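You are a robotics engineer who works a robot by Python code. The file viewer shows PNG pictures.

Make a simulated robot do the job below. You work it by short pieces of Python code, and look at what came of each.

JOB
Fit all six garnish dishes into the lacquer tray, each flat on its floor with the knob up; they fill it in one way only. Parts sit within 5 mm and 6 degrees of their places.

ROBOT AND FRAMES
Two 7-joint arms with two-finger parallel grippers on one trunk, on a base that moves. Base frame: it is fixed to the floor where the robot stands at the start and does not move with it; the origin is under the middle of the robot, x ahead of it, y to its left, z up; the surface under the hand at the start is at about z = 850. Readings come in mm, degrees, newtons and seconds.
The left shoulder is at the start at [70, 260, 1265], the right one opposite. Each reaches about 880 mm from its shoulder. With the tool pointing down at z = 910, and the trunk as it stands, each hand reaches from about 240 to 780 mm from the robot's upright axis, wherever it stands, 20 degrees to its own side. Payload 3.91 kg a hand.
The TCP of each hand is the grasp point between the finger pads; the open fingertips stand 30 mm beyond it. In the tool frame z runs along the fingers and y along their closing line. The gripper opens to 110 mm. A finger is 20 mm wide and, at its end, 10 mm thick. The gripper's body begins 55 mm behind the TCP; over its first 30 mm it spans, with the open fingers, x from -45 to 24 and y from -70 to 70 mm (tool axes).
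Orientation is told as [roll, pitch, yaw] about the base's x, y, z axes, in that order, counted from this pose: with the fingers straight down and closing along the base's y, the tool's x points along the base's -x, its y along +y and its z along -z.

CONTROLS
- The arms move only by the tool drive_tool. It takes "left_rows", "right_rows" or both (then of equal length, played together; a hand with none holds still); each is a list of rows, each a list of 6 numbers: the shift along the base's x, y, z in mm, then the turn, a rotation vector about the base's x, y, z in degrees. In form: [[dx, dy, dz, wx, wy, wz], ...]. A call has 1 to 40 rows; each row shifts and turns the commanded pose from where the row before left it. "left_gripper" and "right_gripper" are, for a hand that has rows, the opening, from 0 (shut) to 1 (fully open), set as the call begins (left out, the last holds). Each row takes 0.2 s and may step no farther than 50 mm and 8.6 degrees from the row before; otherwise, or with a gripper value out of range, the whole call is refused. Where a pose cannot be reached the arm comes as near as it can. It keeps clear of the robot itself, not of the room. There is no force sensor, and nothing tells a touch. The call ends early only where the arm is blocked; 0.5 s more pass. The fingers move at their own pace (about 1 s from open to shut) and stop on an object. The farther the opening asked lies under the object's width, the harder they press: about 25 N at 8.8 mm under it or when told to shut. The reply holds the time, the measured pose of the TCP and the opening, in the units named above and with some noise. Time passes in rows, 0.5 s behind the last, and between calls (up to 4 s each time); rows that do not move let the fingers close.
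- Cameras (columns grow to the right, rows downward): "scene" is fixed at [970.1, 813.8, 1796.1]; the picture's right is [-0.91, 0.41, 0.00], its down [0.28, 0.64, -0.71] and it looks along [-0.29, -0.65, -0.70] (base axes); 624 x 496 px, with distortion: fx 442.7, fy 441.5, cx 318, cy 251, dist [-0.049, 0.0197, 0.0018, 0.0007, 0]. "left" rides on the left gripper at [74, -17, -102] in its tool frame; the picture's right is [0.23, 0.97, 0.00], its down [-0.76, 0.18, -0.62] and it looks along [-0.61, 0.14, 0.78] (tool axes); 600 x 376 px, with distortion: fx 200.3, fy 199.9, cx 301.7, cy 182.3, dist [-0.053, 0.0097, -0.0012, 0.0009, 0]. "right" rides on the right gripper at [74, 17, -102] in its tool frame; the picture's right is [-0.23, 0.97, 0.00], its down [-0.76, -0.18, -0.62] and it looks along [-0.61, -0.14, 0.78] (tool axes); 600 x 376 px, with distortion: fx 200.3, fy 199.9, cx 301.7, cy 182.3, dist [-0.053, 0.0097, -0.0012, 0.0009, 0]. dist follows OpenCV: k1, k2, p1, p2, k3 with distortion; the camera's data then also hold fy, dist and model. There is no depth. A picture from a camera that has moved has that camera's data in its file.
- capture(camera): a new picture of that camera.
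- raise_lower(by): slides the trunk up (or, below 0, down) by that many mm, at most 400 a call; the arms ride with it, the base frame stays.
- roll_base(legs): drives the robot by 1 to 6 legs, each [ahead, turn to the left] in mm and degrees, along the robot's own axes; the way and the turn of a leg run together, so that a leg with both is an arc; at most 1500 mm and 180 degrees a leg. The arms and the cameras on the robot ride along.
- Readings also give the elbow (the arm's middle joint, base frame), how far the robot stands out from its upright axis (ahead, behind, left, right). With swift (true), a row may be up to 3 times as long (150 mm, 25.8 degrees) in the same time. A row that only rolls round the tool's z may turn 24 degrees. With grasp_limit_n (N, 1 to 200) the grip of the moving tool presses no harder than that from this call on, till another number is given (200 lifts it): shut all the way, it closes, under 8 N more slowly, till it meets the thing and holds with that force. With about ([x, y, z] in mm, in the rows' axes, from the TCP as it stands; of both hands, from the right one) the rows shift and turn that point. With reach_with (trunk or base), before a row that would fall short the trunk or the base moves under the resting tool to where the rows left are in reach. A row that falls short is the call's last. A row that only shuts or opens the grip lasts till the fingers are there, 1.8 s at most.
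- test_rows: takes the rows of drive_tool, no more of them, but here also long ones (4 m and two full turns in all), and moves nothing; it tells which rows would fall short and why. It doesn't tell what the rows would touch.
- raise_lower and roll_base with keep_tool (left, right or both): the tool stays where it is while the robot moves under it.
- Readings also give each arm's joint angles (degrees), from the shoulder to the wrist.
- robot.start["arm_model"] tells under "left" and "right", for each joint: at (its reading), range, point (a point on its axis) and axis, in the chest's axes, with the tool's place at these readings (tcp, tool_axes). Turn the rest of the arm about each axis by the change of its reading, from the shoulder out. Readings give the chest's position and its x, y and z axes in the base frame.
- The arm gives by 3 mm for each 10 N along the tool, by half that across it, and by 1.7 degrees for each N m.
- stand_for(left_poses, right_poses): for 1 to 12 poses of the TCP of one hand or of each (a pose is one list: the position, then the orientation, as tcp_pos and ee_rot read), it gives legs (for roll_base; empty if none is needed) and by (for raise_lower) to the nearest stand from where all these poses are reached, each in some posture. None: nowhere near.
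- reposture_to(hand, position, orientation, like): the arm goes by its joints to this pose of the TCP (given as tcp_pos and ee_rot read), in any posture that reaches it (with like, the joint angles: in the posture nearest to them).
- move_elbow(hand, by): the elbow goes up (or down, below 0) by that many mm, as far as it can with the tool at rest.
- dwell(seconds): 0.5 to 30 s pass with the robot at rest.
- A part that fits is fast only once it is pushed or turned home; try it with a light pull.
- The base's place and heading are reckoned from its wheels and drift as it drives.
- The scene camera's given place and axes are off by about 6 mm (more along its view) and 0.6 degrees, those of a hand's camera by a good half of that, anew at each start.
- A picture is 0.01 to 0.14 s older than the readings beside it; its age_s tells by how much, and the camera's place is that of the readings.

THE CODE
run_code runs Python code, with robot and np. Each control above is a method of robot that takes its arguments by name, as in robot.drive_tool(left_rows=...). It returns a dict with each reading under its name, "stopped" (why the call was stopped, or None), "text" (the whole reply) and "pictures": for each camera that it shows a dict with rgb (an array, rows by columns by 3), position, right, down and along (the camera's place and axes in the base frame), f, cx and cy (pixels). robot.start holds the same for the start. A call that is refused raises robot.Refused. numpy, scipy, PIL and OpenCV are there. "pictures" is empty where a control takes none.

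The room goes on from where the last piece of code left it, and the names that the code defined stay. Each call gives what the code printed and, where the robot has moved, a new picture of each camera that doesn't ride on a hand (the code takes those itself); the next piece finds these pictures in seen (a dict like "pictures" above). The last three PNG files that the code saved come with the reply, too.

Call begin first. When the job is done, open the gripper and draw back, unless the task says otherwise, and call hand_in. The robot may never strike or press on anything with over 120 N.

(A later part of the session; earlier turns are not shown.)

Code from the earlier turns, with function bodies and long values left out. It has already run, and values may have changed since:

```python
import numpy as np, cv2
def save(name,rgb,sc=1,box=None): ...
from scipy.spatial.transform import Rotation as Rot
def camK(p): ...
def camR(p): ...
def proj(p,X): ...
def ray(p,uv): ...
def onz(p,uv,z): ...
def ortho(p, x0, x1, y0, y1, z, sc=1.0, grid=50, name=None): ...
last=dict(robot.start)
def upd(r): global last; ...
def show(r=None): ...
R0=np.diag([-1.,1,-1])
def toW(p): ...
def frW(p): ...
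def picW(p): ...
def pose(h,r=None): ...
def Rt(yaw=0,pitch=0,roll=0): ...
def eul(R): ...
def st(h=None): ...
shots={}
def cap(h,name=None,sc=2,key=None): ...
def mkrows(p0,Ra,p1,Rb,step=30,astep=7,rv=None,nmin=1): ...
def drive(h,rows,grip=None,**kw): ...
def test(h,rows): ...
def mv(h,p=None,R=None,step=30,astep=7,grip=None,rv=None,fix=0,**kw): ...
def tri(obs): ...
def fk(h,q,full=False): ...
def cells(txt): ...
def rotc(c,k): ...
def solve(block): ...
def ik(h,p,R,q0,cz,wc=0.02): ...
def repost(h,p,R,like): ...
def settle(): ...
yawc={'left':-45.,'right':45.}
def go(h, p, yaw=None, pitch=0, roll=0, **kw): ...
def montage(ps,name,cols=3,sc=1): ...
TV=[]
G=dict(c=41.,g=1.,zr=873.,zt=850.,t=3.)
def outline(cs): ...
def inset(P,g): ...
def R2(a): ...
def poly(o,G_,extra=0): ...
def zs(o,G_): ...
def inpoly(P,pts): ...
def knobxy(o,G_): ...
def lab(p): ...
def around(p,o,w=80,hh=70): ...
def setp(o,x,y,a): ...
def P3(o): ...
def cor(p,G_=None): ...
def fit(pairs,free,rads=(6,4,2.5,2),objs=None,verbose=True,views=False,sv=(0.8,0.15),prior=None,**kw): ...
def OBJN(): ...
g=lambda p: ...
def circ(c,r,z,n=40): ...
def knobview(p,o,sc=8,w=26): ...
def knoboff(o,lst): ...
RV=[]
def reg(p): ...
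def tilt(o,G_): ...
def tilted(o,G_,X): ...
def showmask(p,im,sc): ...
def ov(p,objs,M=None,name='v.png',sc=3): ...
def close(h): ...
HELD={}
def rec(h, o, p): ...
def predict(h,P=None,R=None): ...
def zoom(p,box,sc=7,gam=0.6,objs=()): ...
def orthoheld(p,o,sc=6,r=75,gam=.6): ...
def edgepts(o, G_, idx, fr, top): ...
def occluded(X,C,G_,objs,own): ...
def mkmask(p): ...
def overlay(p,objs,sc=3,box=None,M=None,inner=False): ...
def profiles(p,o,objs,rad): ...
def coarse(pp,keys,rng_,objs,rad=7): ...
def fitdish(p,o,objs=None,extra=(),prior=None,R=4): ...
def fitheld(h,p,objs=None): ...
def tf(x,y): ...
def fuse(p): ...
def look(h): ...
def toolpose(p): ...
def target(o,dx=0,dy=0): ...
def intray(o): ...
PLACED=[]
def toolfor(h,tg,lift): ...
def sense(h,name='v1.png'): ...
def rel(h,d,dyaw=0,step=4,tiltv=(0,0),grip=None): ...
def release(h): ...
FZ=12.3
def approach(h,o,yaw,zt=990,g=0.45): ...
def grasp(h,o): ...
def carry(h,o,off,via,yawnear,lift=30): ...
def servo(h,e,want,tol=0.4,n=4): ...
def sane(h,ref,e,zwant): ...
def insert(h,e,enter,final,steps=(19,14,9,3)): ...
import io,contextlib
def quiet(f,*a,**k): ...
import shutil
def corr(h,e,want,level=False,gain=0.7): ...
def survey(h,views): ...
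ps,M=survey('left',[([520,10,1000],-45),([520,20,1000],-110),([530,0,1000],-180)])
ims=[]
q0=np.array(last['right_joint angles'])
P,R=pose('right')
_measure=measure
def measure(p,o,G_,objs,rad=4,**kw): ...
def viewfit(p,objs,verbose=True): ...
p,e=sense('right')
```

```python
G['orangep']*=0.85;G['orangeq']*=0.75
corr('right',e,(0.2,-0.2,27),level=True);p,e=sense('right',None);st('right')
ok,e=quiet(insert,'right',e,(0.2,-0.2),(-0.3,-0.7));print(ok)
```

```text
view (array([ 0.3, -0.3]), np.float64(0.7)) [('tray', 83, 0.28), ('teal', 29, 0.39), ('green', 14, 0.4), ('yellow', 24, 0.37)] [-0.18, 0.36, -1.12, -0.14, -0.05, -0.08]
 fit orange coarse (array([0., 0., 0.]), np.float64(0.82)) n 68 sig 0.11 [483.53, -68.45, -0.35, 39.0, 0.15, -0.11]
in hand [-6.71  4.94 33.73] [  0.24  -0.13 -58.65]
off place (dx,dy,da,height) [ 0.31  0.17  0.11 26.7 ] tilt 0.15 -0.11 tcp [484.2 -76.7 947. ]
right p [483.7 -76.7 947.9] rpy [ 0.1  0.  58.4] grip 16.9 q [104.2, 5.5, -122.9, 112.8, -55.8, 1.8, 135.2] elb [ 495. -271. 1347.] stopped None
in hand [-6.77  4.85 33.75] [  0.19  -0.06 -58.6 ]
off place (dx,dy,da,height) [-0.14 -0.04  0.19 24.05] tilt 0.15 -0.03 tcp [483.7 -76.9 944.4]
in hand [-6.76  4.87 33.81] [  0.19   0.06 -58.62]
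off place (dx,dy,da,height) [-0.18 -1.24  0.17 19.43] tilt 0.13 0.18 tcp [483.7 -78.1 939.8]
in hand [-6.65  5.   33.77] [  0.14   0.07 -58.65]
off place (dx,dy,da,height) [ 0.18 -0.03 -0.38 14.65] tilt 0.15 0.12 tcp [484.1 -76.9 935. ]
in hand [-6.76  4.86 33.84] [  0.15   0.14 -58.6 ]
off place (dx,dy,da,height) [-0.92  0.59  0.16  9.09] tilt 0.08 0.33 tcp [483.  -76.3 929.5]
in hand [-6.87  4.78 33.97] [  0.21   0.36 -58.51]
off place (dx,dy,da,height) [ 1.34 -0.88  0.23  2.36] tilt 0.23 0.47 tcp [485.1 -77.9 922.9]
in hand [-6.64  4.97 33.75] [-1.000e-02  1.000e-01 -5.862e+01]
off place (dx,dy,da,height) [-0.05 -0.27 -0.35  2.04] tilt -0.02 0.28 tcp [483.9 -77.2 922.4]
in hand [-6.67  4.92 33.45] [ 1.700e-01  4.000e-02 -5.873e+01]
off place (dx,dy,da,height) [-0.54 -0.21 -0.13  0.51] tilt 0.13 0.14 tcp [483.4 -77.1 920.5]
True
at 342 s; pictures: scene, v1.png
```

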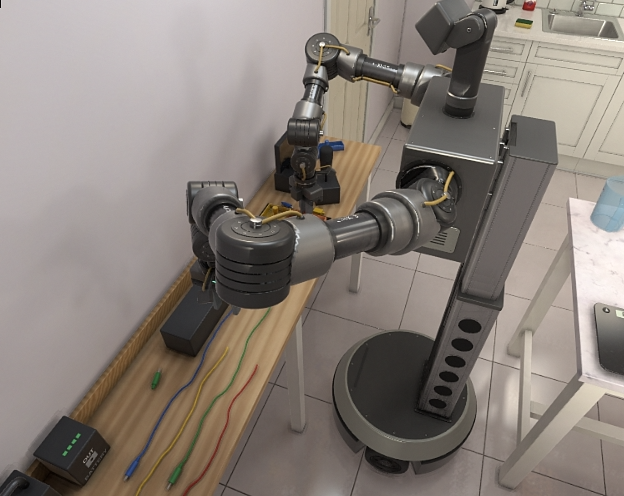

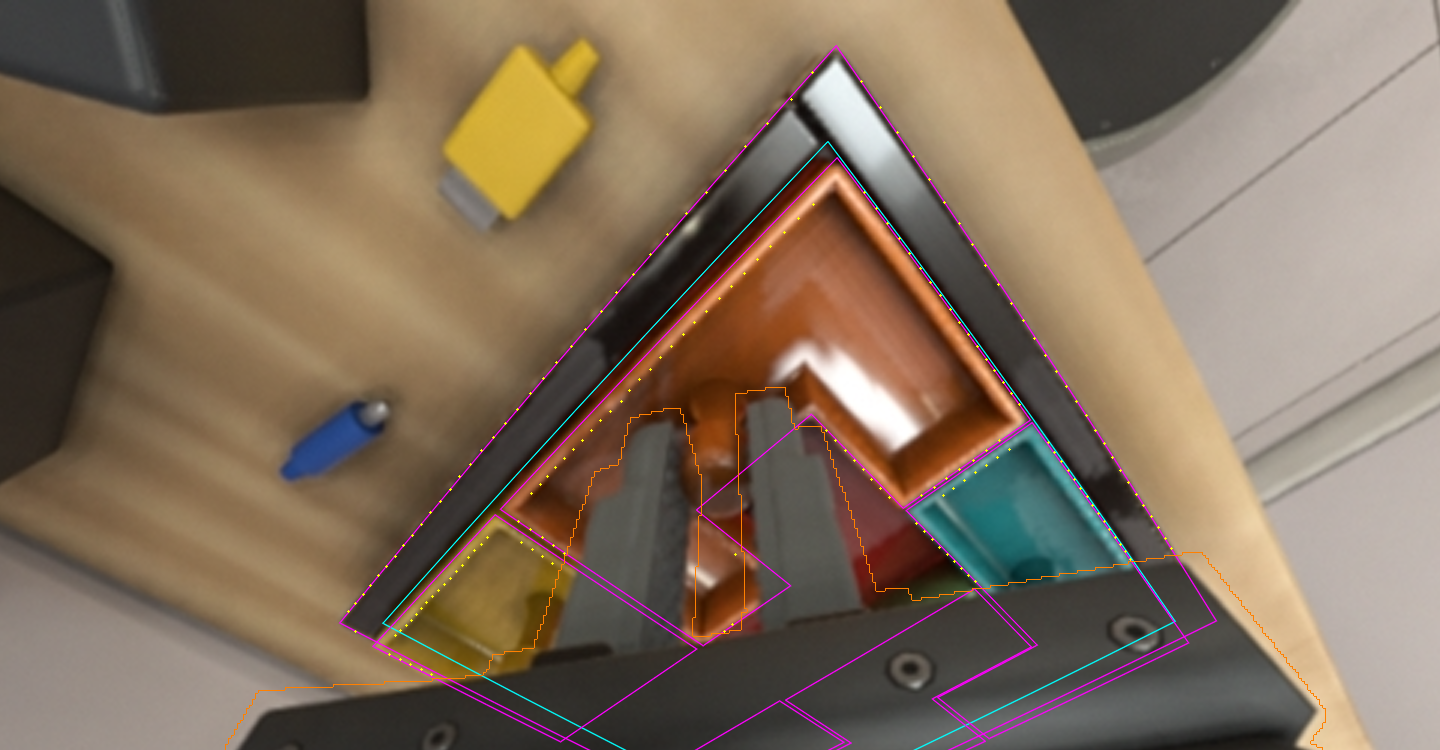

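```python
quiet(release,'right');shutil.copy('v1.png','v2.png')
go('right',[484,-72,1130],58,step=22);st('right');assert pose('right')[0][2]>1115
go('right',[480,-420,1130],40,step=25);go('right',[540,-520,1050],0)
go('left',[500,150,1020],-80)
ps,M=survey('left',[([520,-10,990],-45),([510,-20,985],-100),([510,-10,990],-180)])
for o in PLACED: G[o+'z']=FZ
M,rs=fit([(p,o) for p in ps for o in ['tray']+PLACED],sum([P3(o) for o in PLACED],[]),rads=(1.5,),views=True,verbose=False)
for o in PLACED: print(o,intray(o).round(2))
go('left',[480,420,1050],-90)
montage([overlay(p,['tray']+PLACED,2,(100,0,500,230),M) for p in ps]+[ortho(cor(ps[1]),410,640,-120,110,G['zr']+FZ,2,0)],'m.png',2)
```

```text
right p [483.3 -76.8 919.8] rpy [ 0.1  0.2 58.4] grip 35.8 q [100.6, 4.9, -124.2, 110.9, -55.3, -1.1, 134.0] elb [ 497. -269. 1319.] stopped None
rests at [-0.58 -0.08 -0.24  0.56]
rests at [-0.58  0.07 -0.22  0.  ]
right p [ 483.7  -74.9 1131.6] rpy [ 0.  -0.1 57.9] grip 35.8 q [125.8, 10.2, -110.8, 116.4, -61.7, 25.4, 138.3] elb [ 433. -300. 1477.] stopped None
teal [-0.52  0.18  0.11  0.18]
white [ 0.4   0.04  0.31 -0.12]
green [-0.1   0.86  0.06 -0.26]
yellow [ 1.17 -0.62 -0.21 -0.14]
orange [ 0.03  0.31 -0.32  0.11]
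teal [-0.61  0.16  0.16  0.  ]
white [0.34 0.03 0.32 0.  ]
green [-0.16  0.83  0.04  0.  ]
yellow [ 1.12 -0.58 -0.21  0.  ]
orange [-0.02  0.25 -0.33  0.  ]
at 368 s; pictures: scene, v1.png, v2.png, m.png
```

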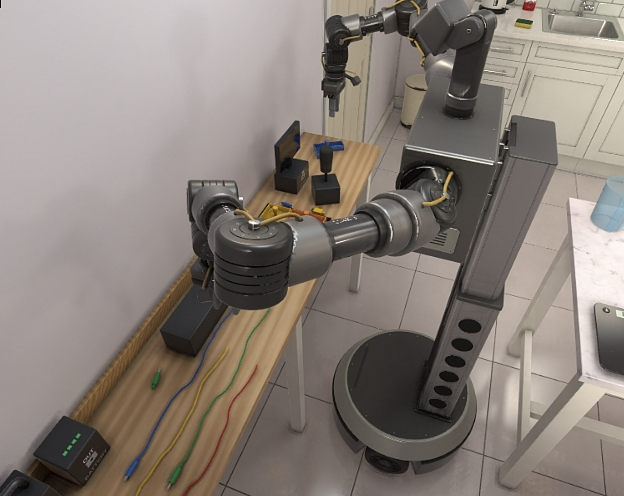

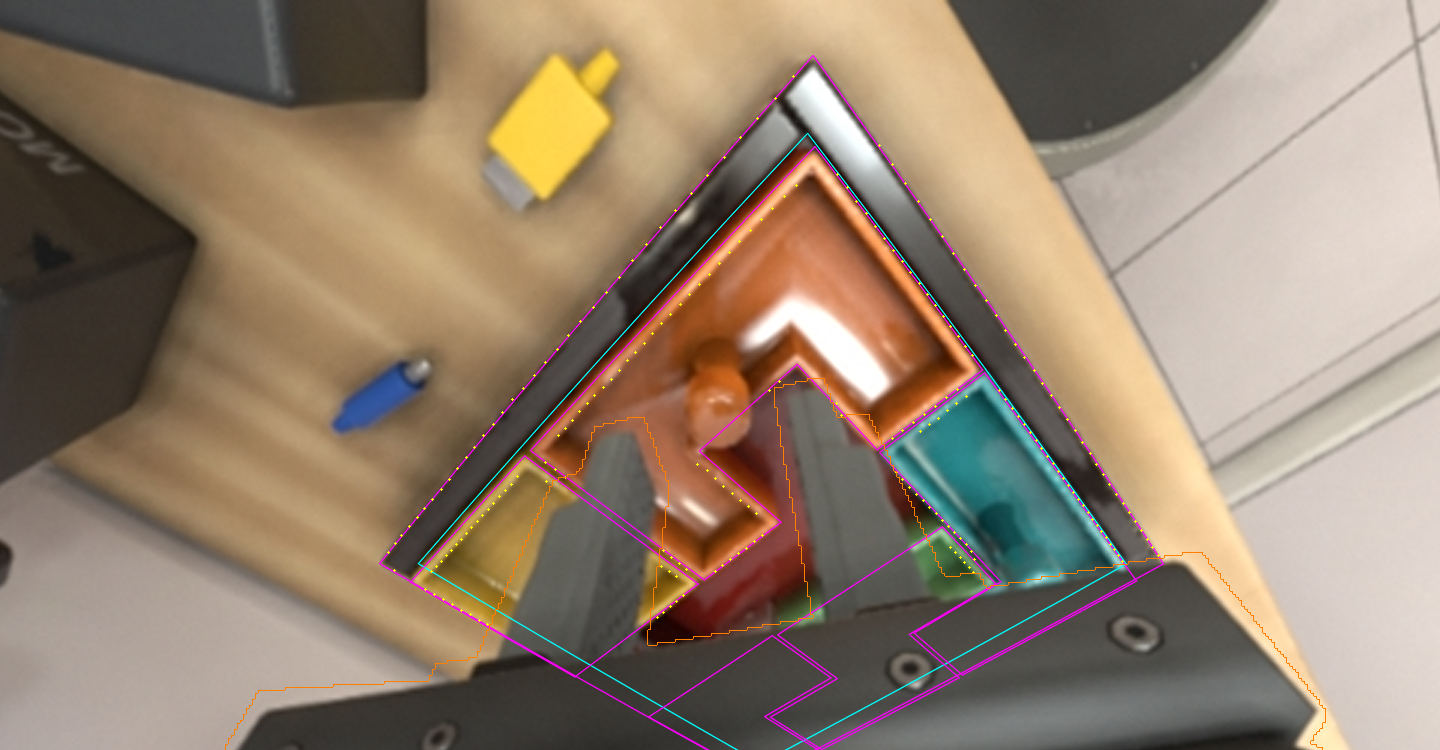

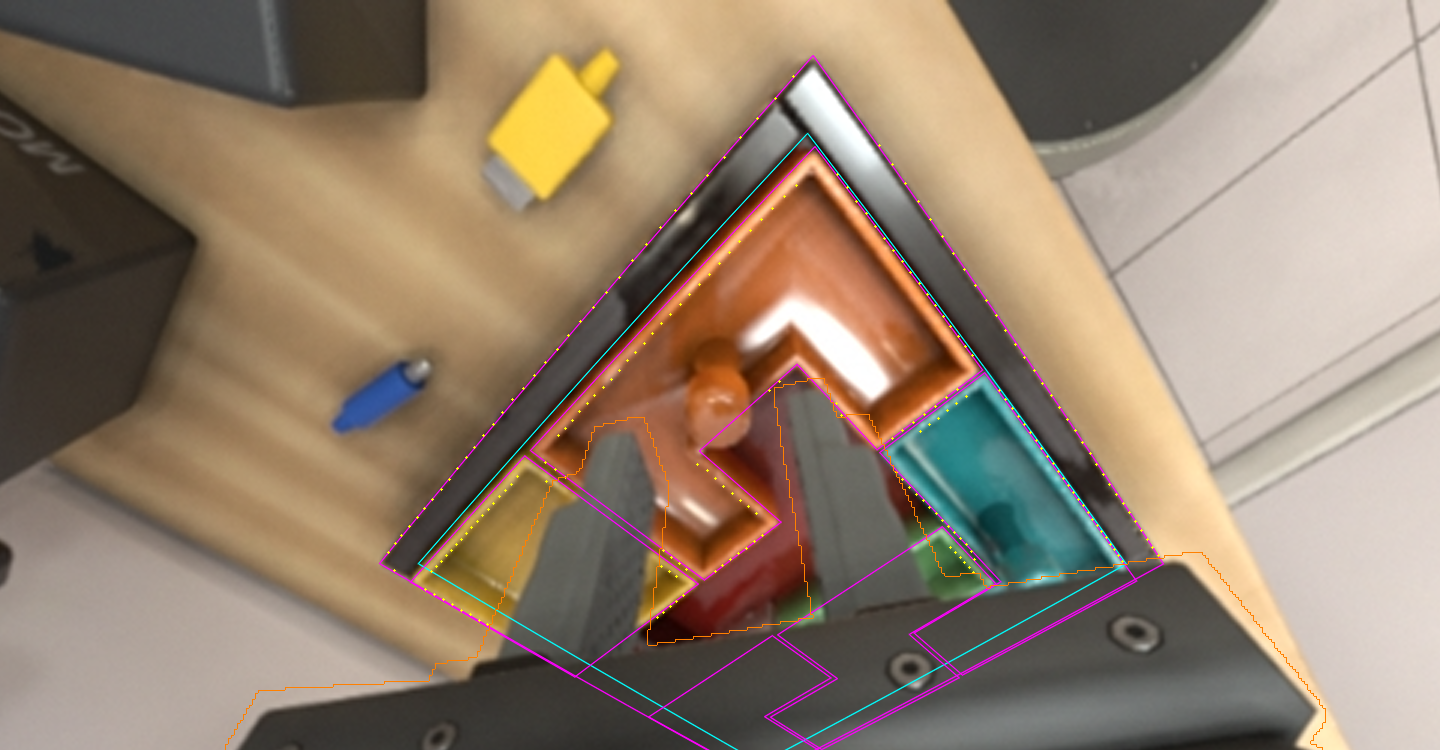

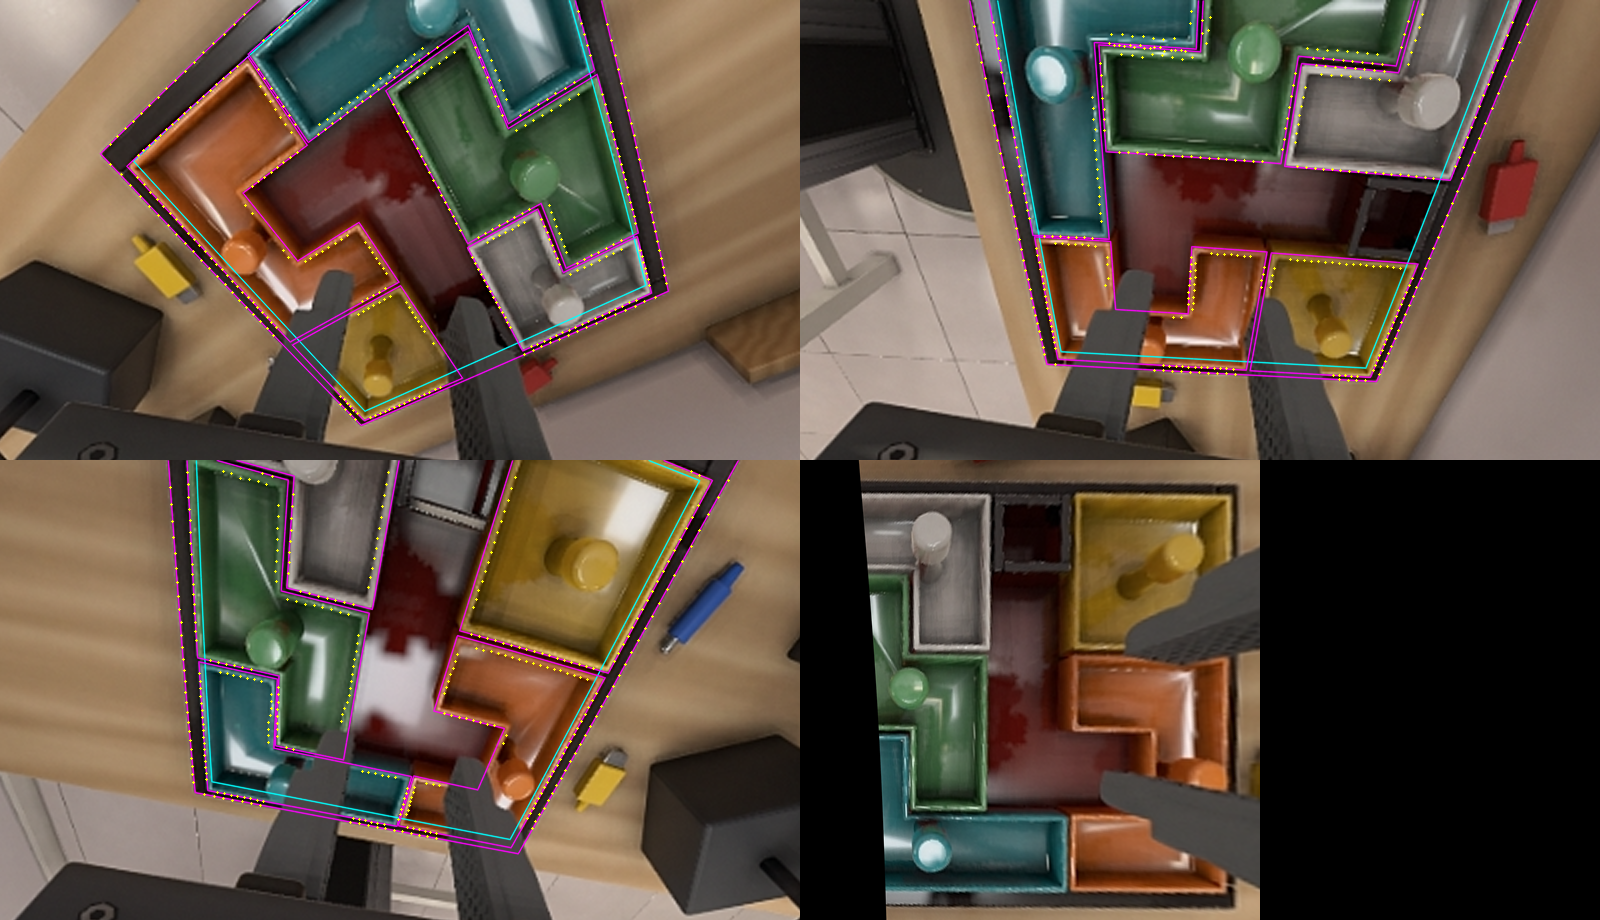

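```python
from scipy.optimize import minimize
cupP=np.array([tf(x,y) for x,y in[(60.3,-19.4),(100,-19.4),(100,19.4),(60.3,19.4)]])
def clear(v,detail=False):
    G_=dict(G);t=target('blue',v[0],v[1]);G_.update(bluex=t[0],bluey=t[1],bluea=t[2]+v[2]);B=poly('blue',G_);out={}
    for n,Q in [(o,poly(o,G)) for o in PLACED]+[('cup',cupP)]:
        out[n]=min((-inpoly(Q,B)).min(),(-inpoly(B,Q)).min())
    return out if detail else min(out.values())
best=max(((clear((x,y,a)),x,y,a) for x in np.arange(-1,1.01,.1) for y in np.arange(-1,1.01,.1) for a in(-.3,-.15,0,.15,.3)));print(np.round(best,2),{k:round(v,2) for k,v in clear(best[1:],True).items()})
b0=max(((clear((x,y,0)),x,y) for x in np.arange(-1,1.01,.1) for y in np.arange(-1,1.01,.1)));print(np.round(b0,2))
ok=approach('right','blue',-10,g=0.45)
```

```text
[ 1.03 -0.   -0.   -0.15] {'teal': np.float64(1.68), 'white': np.float64(1.14), 'green': np.float64(1.94), 'yellow': np.float64(1.64), 'orange': np.float64(1.03), 'cup': np.float64(1.05)}
[0.96 0.1  0.1 ]
 fit blue coarse (array([0.  , 0.67, 0.  ]), np.float64(0.88)) n 72 sig 0.14 [568.33, -528.38, 31.83]
shift [ 0.06  0.52 -0.06]
 fit blue coarse (array([-0.33, -0.67,  0.  ]), np.float64(0.88)) n 64 sig 0.20 [567.87, -529.03, 31.84]
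 fit blue coarse (array([0.  , 0.33, 0.  ]), np.float64(0.87)) n 61 sig 0.42 [567.82, -528.51, 31.91]
right p [ 569.5 -531.9  909. ] rpy [ -0.2   0.  -10.5] grip 50.0 q [97.3, 55.7, -124.6, 79.1, -62.8, 9.0, 124.9] elb [ 354. -561. 1272.] stopped None
knob-tcp [0.06 0.34 0.23]
at 374 s; pictures: scene, v0.png, v1.png
```

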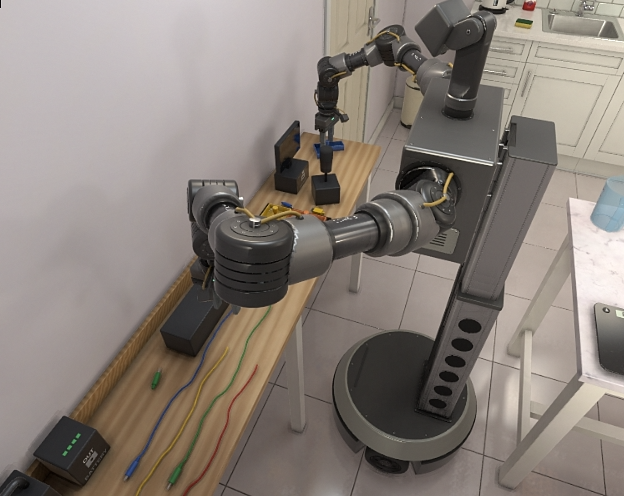

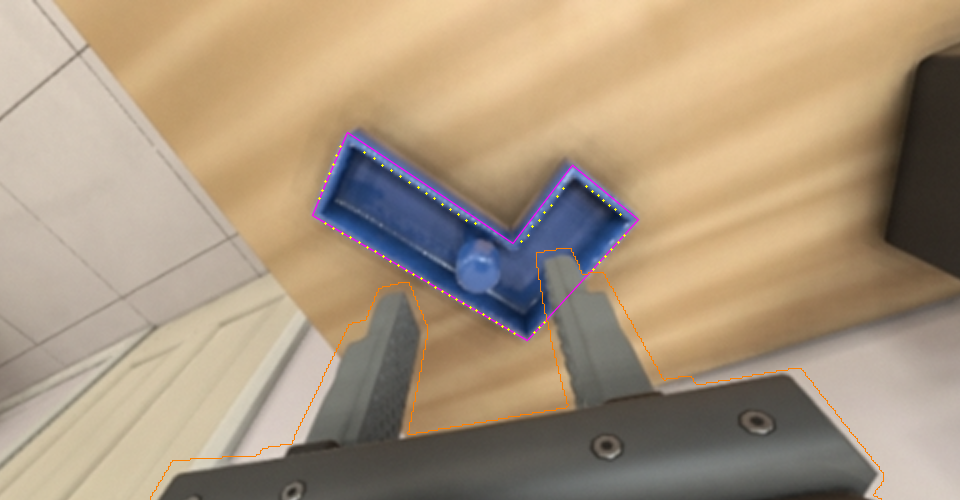

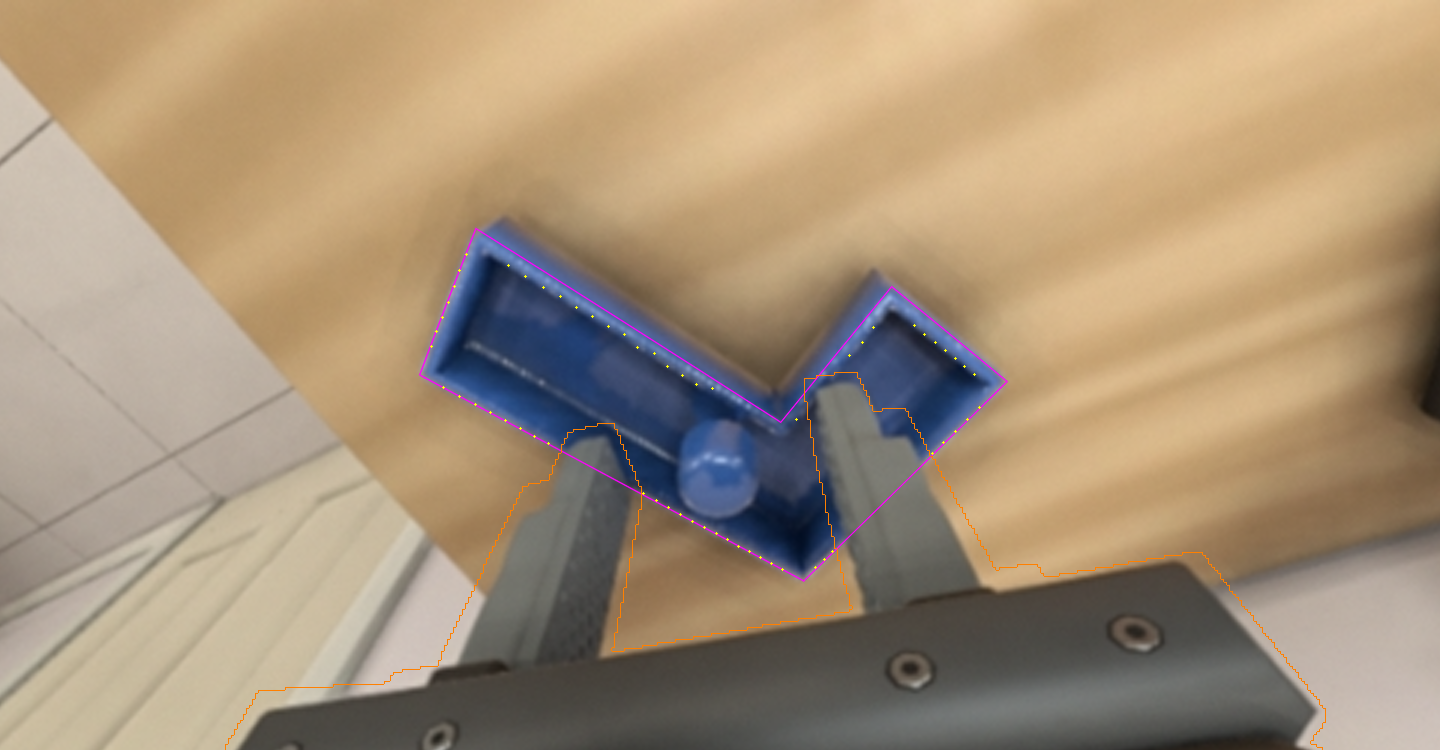

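```python
p=grasp('right','blue')
go('right',[560,-530,1010],-10,step=20)
go('right',[490,-480,1110],70,step=20)
go('right',[480,-400,1146],130,step=20);st('right')
assert pose('right')[0][2]>1135
go('right',[500,-30,1146],137,step=22);st('right')
def carry(h,o,off,via,yawnear,lift=30):
    yaw,P=toolfor(h,target(o,*off),lift);yaw+=360*np.round((yawnear-yaw)/360);print('place yaw',round(yaw,1),P.round(1))
    y0=yawc[h]
    for v,f in via: go(h,v,y0+(yaw-y0)*f,step=22)
    go(h,[P[0],P[1],via[-1][0][2]],yaw,step=22);go(h,P+[0,0,22],yaw,step=15);st(h)
    p,e=sense(h,None);corr(h,e,(*off,lift));return sense(h)
p,e=carry('right','blue',(0,0),[([512,-15,1020],1)],137);st('right')
```

```text
right p [ 569.8 -532.1  908.8] rpy [ -0.5   0.  -10.6] grip 16.9 q [97.3, 55.6, -124.6, 79.0, -62.7, 9.0, 124.8] elb [ 360. -562. 1275.] stopped None
 fit blue coarse (array([ 0.  , -0.33,  0.  ]), np.float64(0.86)) n 63 sig 0.14 [568.01, -529.15, 31.78, -0.56]
in hand [ 1.68  2.13 34.82] [ 0.31 -0.26 42.27]
right p [ 570.5 -532.1  953.3] rpy [ -0.4   0.  -10.5] grip 16.9 q [102.7, 56.9, -123.1, 81.3, -68.9, 9.9, 124.7] elb [ 347. -565. 1298.] stopped None
 fit blue coarse (array([0., 0., 0.]), np.float64(0.87)) n 63 sig 0.09 [569.48, -529.24, 31.72, 43.46, 0.07, 0.38]
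in hand [ 1.62  2.2  34.97] [5.200e-01 3.000e-02 4.223e+01]
right p [ 481.5 -399.8 1146. ] rpy [  0.4   0.3 130.2] grip 16.9 q [138.7, 53.8, -129.0, 120.2, -79.3, 24.0, 18.8] elb [ 298. -554. 1434.] stopped None
right p [ 496.7  -27.9 1146.5] rpy [-4.000e-01  1.000e-01  1.366e+02] grip 16.9 q [125.9, 3.9, -109.0, 107.6, -63.2, 29.0, 58.0] elb [ 436. -261. 1477.] stopped None
place yaw 137.3 [513.9 -12.3 951.5]
right p [514.5 -11.1 972. ] rpy [  0.2   0.2 137.4] grip 16.9 q [106.5, -3.2, -120.5, 100.4, -56.6, 10.8, 54.9] elb [ 485. -216. 1357.] stopped None
 view (array([-0. ,  0.6]), np.float64(0.8)) [('tray', 67, 0.38), ('teal', 15, 0.6), ('white', 40, 0.21), ('green', 31, 0.16), ('yellow', 35, 0.26), ('orange', 76, 0.31)] [-0.79, 0.36, -0.39, 0.02, -0.16, -0.15]
 fit blue coarse (array([-0.33,  0.33,  0.  ]), np.float64(0.78)) n 61 sig 0.23 [513.63, -14.1, 179.76, 62.16, -0.94, 0.37]
in hand [ 1.52  2.23 34.62] [ 0.73 -0.55 42.49]
off place (dx,dy,da,height) [ 0.07  0.94  0.23 49.86] tilt -0.94 0.37 tcp [513.9 -11.3 971.1]
 view (array([-0.9,  0.9]), np.float64(0.81)) [('tray', 62, 0.47), ('teal', 15, 0.49), ('white', 44, 0.2), ('green', 37, 0.3), ('yellow', 35, 0.31), ('orange', 64, 0.39)] [-1.63, 0.95, -0.34, -0.08, -0.17, -0.11]
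 fit blue coarse (array([0.33, 0.  , 0.  ]), np.float64(0.82)) n 62 sig 0.22 [514.47, -15.4, 179.92, 43.83, -1.15, 0.99]
in hand [ 1.85  1.94 34.38] [ 0.87 -1.16 42.63]
off place (dx,dy,da,height) [ 0.91 -0.36  0.38 31.53] tilt -1.15 0.99 tcp [514.3 -12.6 952.5]
right p [515.4 -14.1 952.9] rpy [  0.2   0.2 137.4] grip 16.9 q [104.3, -3.4, -121.6, 99.5, -56.1, 9.0, 54.1] elb [ 490. -216. 1346.] stopped None
at 393 s; pictures: scene, v2.png, v1.png
```

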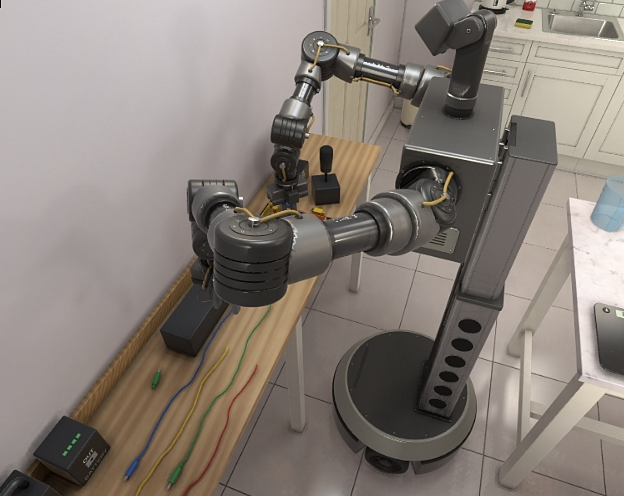

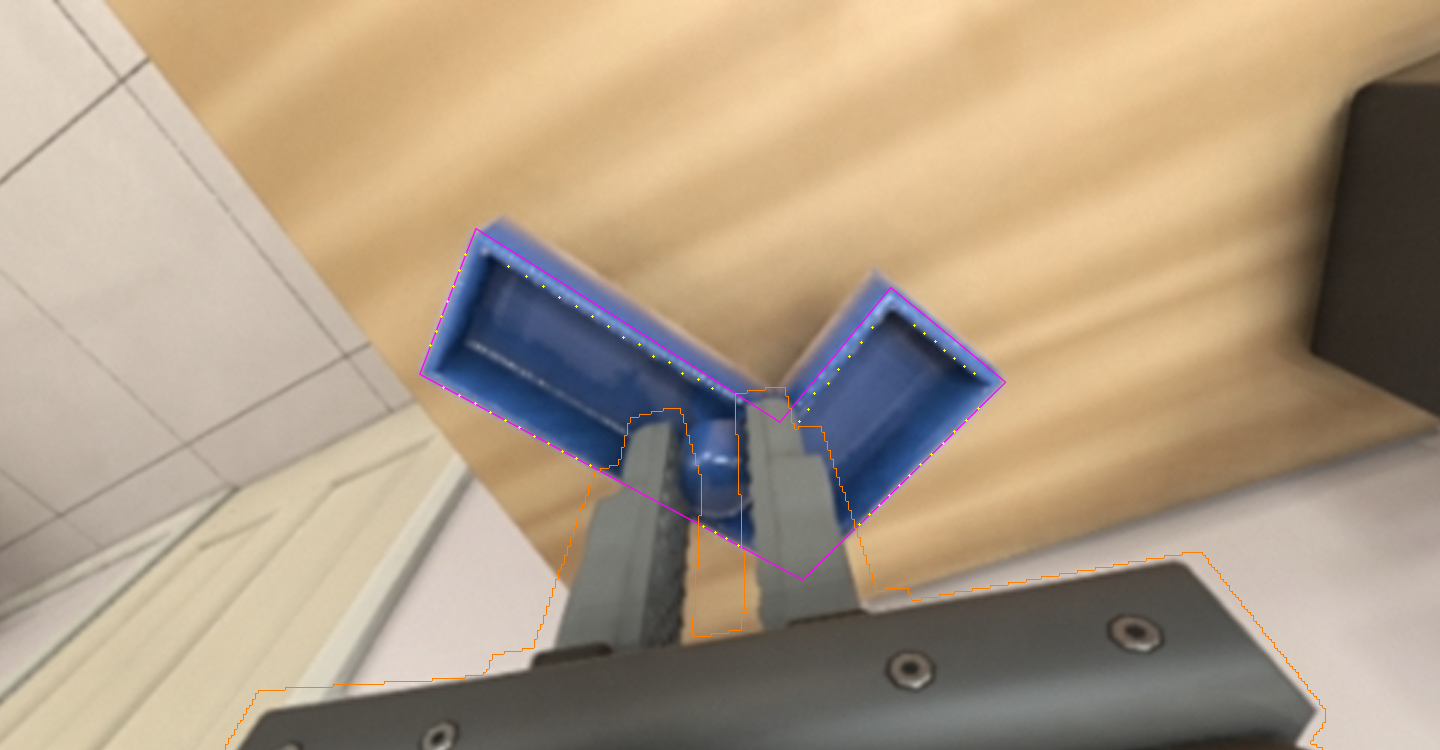

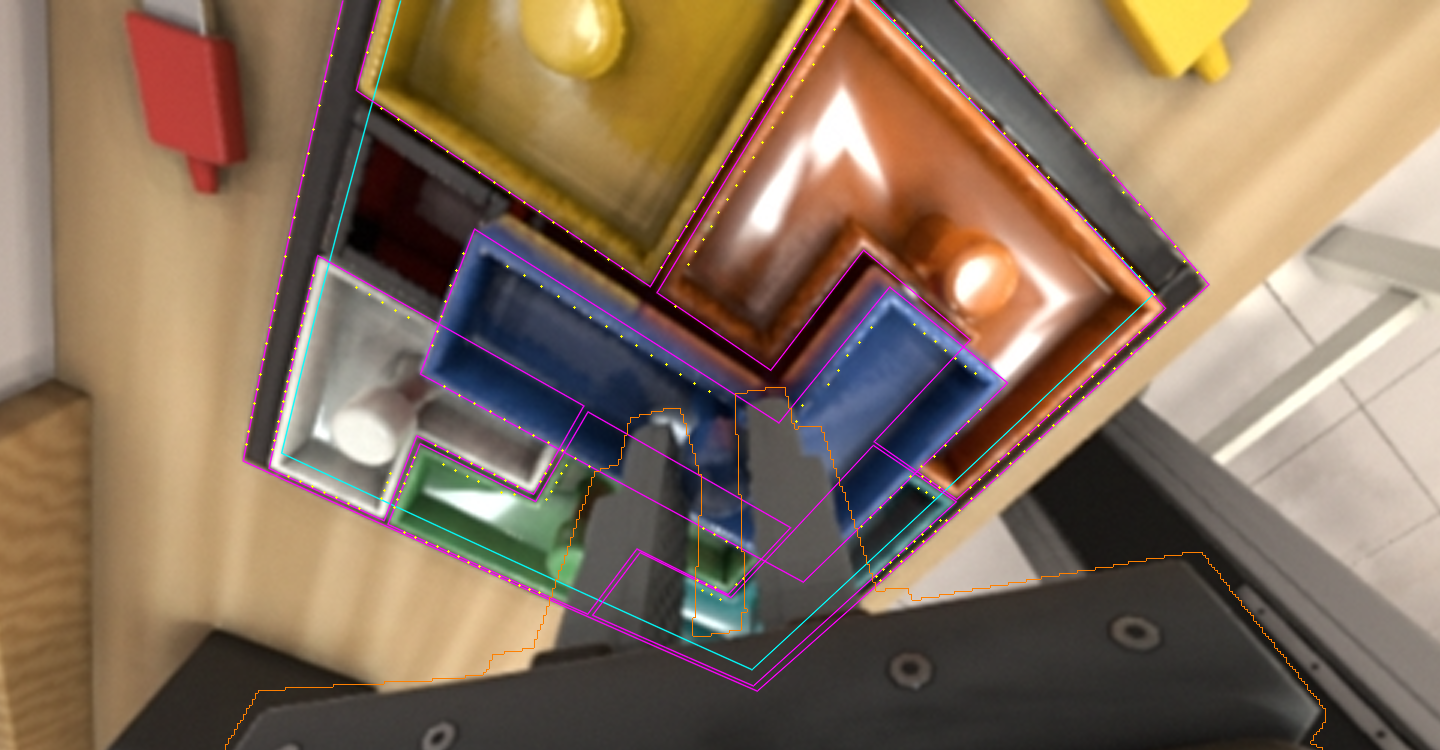

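```python
FROZ=('blue',np.array([1.65,2.17,34.9]),R0@Rot.from_euler('xyz',[0.4,-0.1,42.25],degrees=True).as_matrix())
def sense2(h,name=None):
    o='blue';HELD[h]=FROZ;p=look(h);objs=['tray']+PLACED+[o];predict(h,p['tcp'],p['Rtool'])
    M=viewfit(p,objs,False);fitheld(h,p,objs);mon=HELD[h];HELD[h]=FROZ;predict(h,*toolpose(p));e=intray(o)
    print('off place',e.round(2),'tilt',round(G[o+'p'],2),round(G[o+'q'],2),'| in-hand change',(mon[1]-FROZ[1]).round(2),Rot.from_matrix(mon[2]@FROZ[2].T).as_rotvec(degrees=True).round(2),'view',[round(G[f"v{p['vid']}_{k}"],2) for k in range(6)])
    if name: ov(p,objs,M,name)
    return p,e
def q2(*a,**k):
    b=io.StringIO()
    with contextlib.redirect_stdout(b): r=sense2(*a,**k)
    print(b.getvalue().splitlines()[-1]);return r
p,e=q2('right')
for i in range(6):
    corr('right',e,(0,0,24));p,e=q2('right','v1.png')
    if np.abs(e[:2]).max()<0.3 and abs(e[2])<0.2: break
save('m.png',orthoheld(p,'blue',6,85,0.8))
```

```text
off place [ 6.300e-01 -4.100e-01 -2.000e-02  3.108e+01] tilt -0.67 -0.08 | in-hand change [-0.08 -0.03 -0.3 ] [-0.67 -0.33 -0.32] view [-1.62, 0.97, -0.36, -0.08, -0.18, -0.12]
off place [ 0.3   0.12  0.   23.69] tilt -0.72 -0.13 | in-hand change [ 0.1  -0.19 -0.28] [-0.65 -0.36 -0.36] view [-1.25, 1.01, -0.4, -0.09, -0.19, -0.1]
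at 395 s; pictures: scene, v1.png, m.png
```

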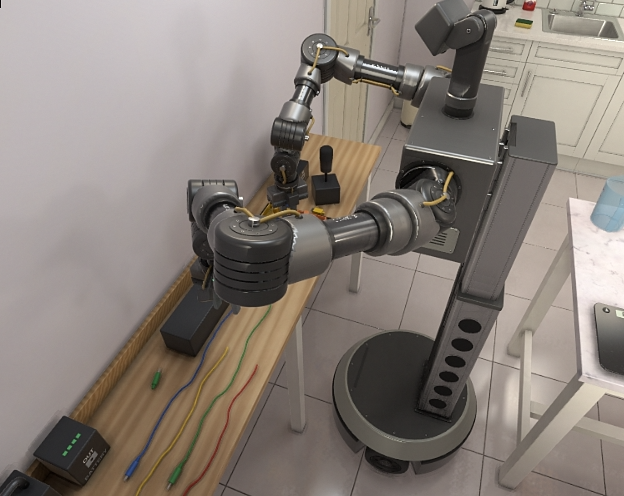

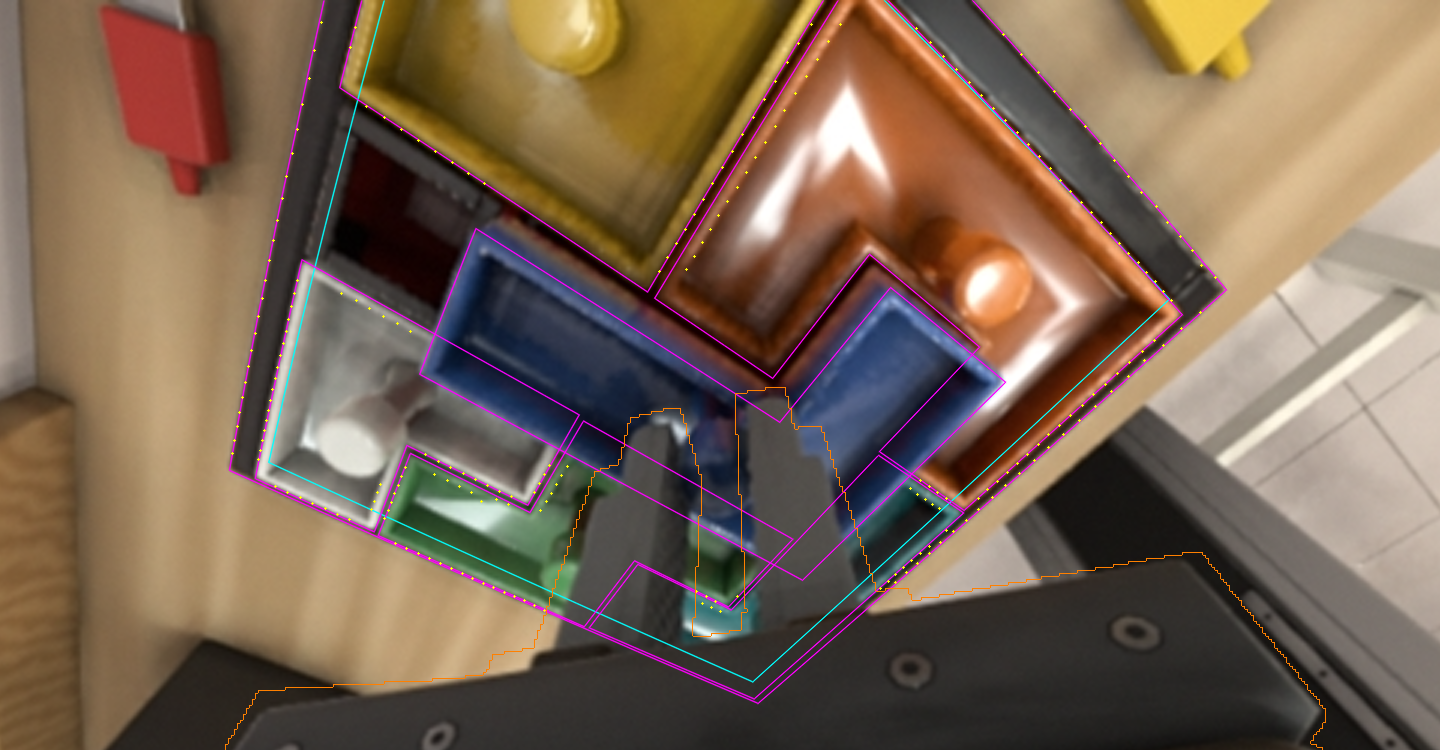

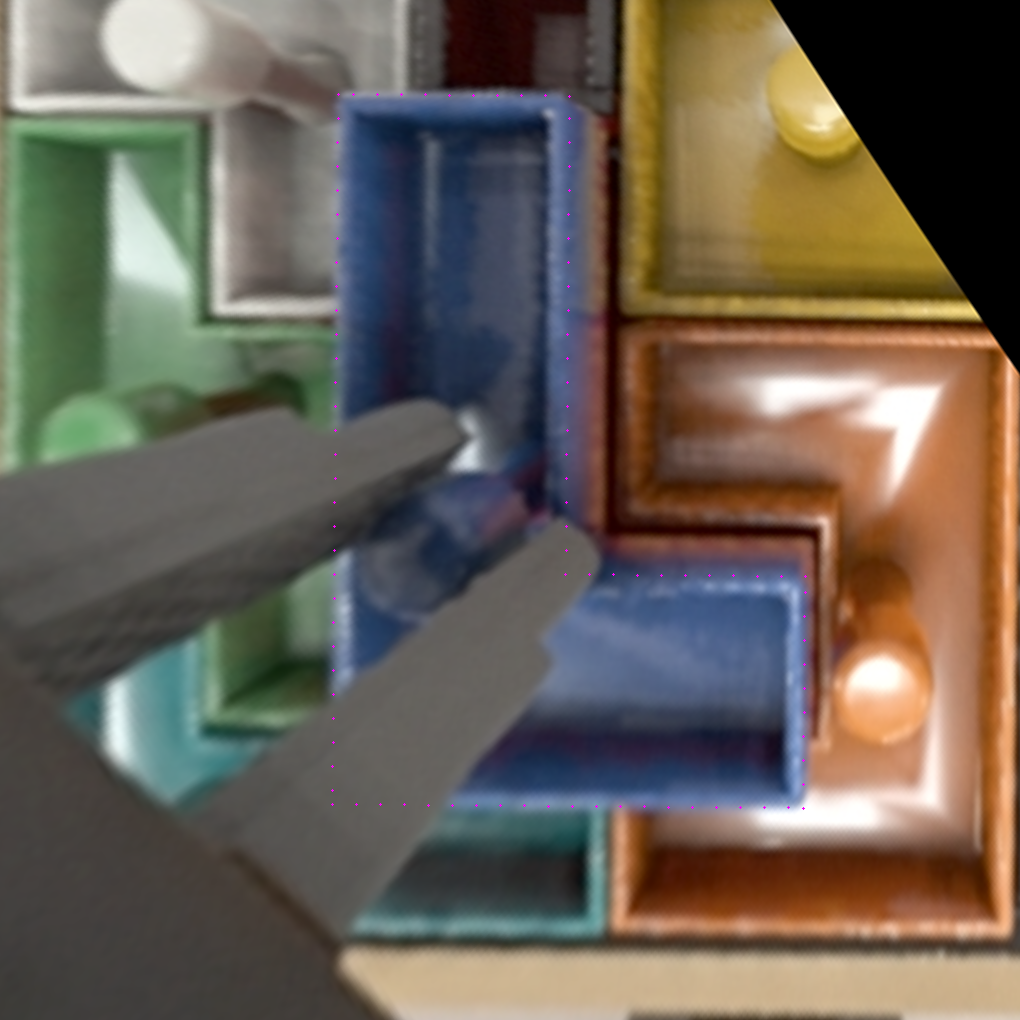

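```python
for z in(21,18.5,14,9,4):
    corr('right',e,(0,0,z),gain=0.5);p,e=q2('right','v1.png')
    if e[3]-z>1.2: print('stalled');break
st('right')
```

```text
off place [-4.100e-01 -3.000e-02  2.000e-02  2.119e+01] tilt -0.72 -0.11 | in-hand change [ 0.17 -0.26 -0.31] [-0.64 -0.26 -0.27] view [-1.78, 0.95, -0.36, -0.08, -0.2, -0.09]
off place [-2.700e-01  1.800e-01  1.000e-02  1.856e+01] tilt -0.74 -0.16 | in-hand change [ 0.21 -0.29 -0.33] [-0.71 -0.3  -0.27] view [-0.85, 0.7, 0.4, -0.07, -0.24, -0.07]
off place [ 0.32 -0.36  0.   13.87] tilt -0.7 -0.15 | in-hand change [ 0.22 -0.28 -0.39] [-0.62 -0.2  -0.19] view [-0.4, 1.41, -0.48, -0.05, -0.23, -0.12]
off place [-0.19 -0.22  0.01  9.76] tilt -0.69 -0.14 | in-hand change [ 0.19 -0.27 -0.43] [-0.53 -0.2  -0.18] view [-1.36, 0.86, -0.09, -0.11, -0.16, -0.11]
off place [ 0.74 -0.72  0.01  4.17] tilt -0.66 -0.12 | in-hand change [ 0.16 -0.3  -0.27] [-0.51 -0.19 -0.2 ] view [-1.07, 0.32, 0.65, -0.07, -0.22, -0.11]
right p [515.3 -12.7 925.9] rpy [  0.2   0.2 137.4] grip 16.9 q [101.0, -4.0, -123.2, 97.6, -55.3, 6.7, 53.0] elb [ 495. -208. 1324.] stopped None
at 401 s; pictures: scene, v1.png
```

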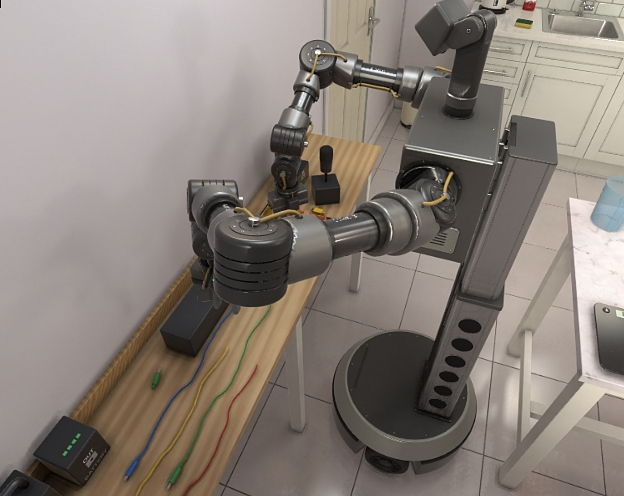

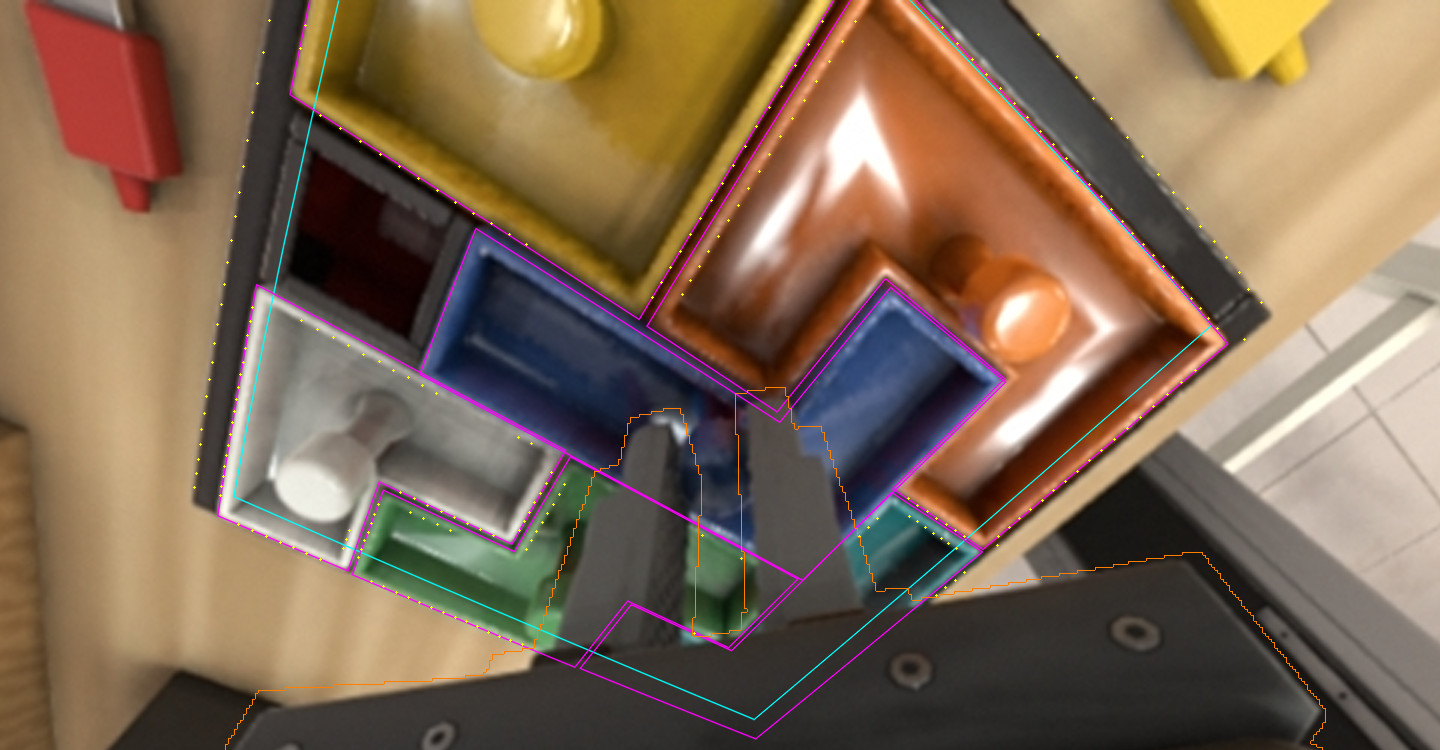

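```python
corr('right',e,(0,0,0.5),gain=0.5);p,e=q2('right')
corr('right',e,(0,0,-1.0),gain=0.5);p,e=q2('right')
assert e[3]<1.2
quiet(release,'right')
go('right',[505,-20,1130],137,step=20);st('right');assert pose('right')[0][2]>1115
go('right',[470,-420,1130],80,step=25);go('right',[440,-520,1100],45,grip=1.0);st('right')
```

```text
off place [-0.37  0.25  0.01 -0.11] tilt -0.64 -0.08 | in-hand change [ 0.18 -0.22 -0.71] [-0.4  -0.26 -0.12] view [-0.97, 0.63, -0.87, -0.01, -0.14, -0.09]
off place [-0.13  0.39 -0.01 -0.55] tilt -0.65 -0.11 | in-hand change [ 0.16 -0.14 -0.8 ] [-0.42 -0.19 -0.08] view [-0.97, 0.68, -0.83, -0.02, -0.15, -0.1]
right p [514.8 -13.5 921.3] rpy [  0.2   0.2 137.4] grip 36.0 q [100.5, -4.1, -123.4, 97.4, -55.2, 6.2, 52.9] elb [ 495. -210. 1318.] stopped None
rests at [-0.05 -0.84 -0.02  0.31]
rests at [-0.04 -0.73 -0.06  0.  ]
right p [ 505.7  -18.9 1127.7] rpy [2.000e-01 1.000e-01 1.374e+02] grip 36.0 q [123.5, 1.8, -109.9, 104.4, -63.6, 27.8, 55.7] elb [ 441. -244. 1465.] stopped None
right p [ 439.8 -520.  1100.4] rpy [ 0.3 -0.2 44.7] grip 109.7 q [149.9, 69.5, -146.4, 114.6, -84.1, 17.0, 81.6] elb [ 218. -613. 1378.] stopped None
at 414 s; pictures: scene, v1.png
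```

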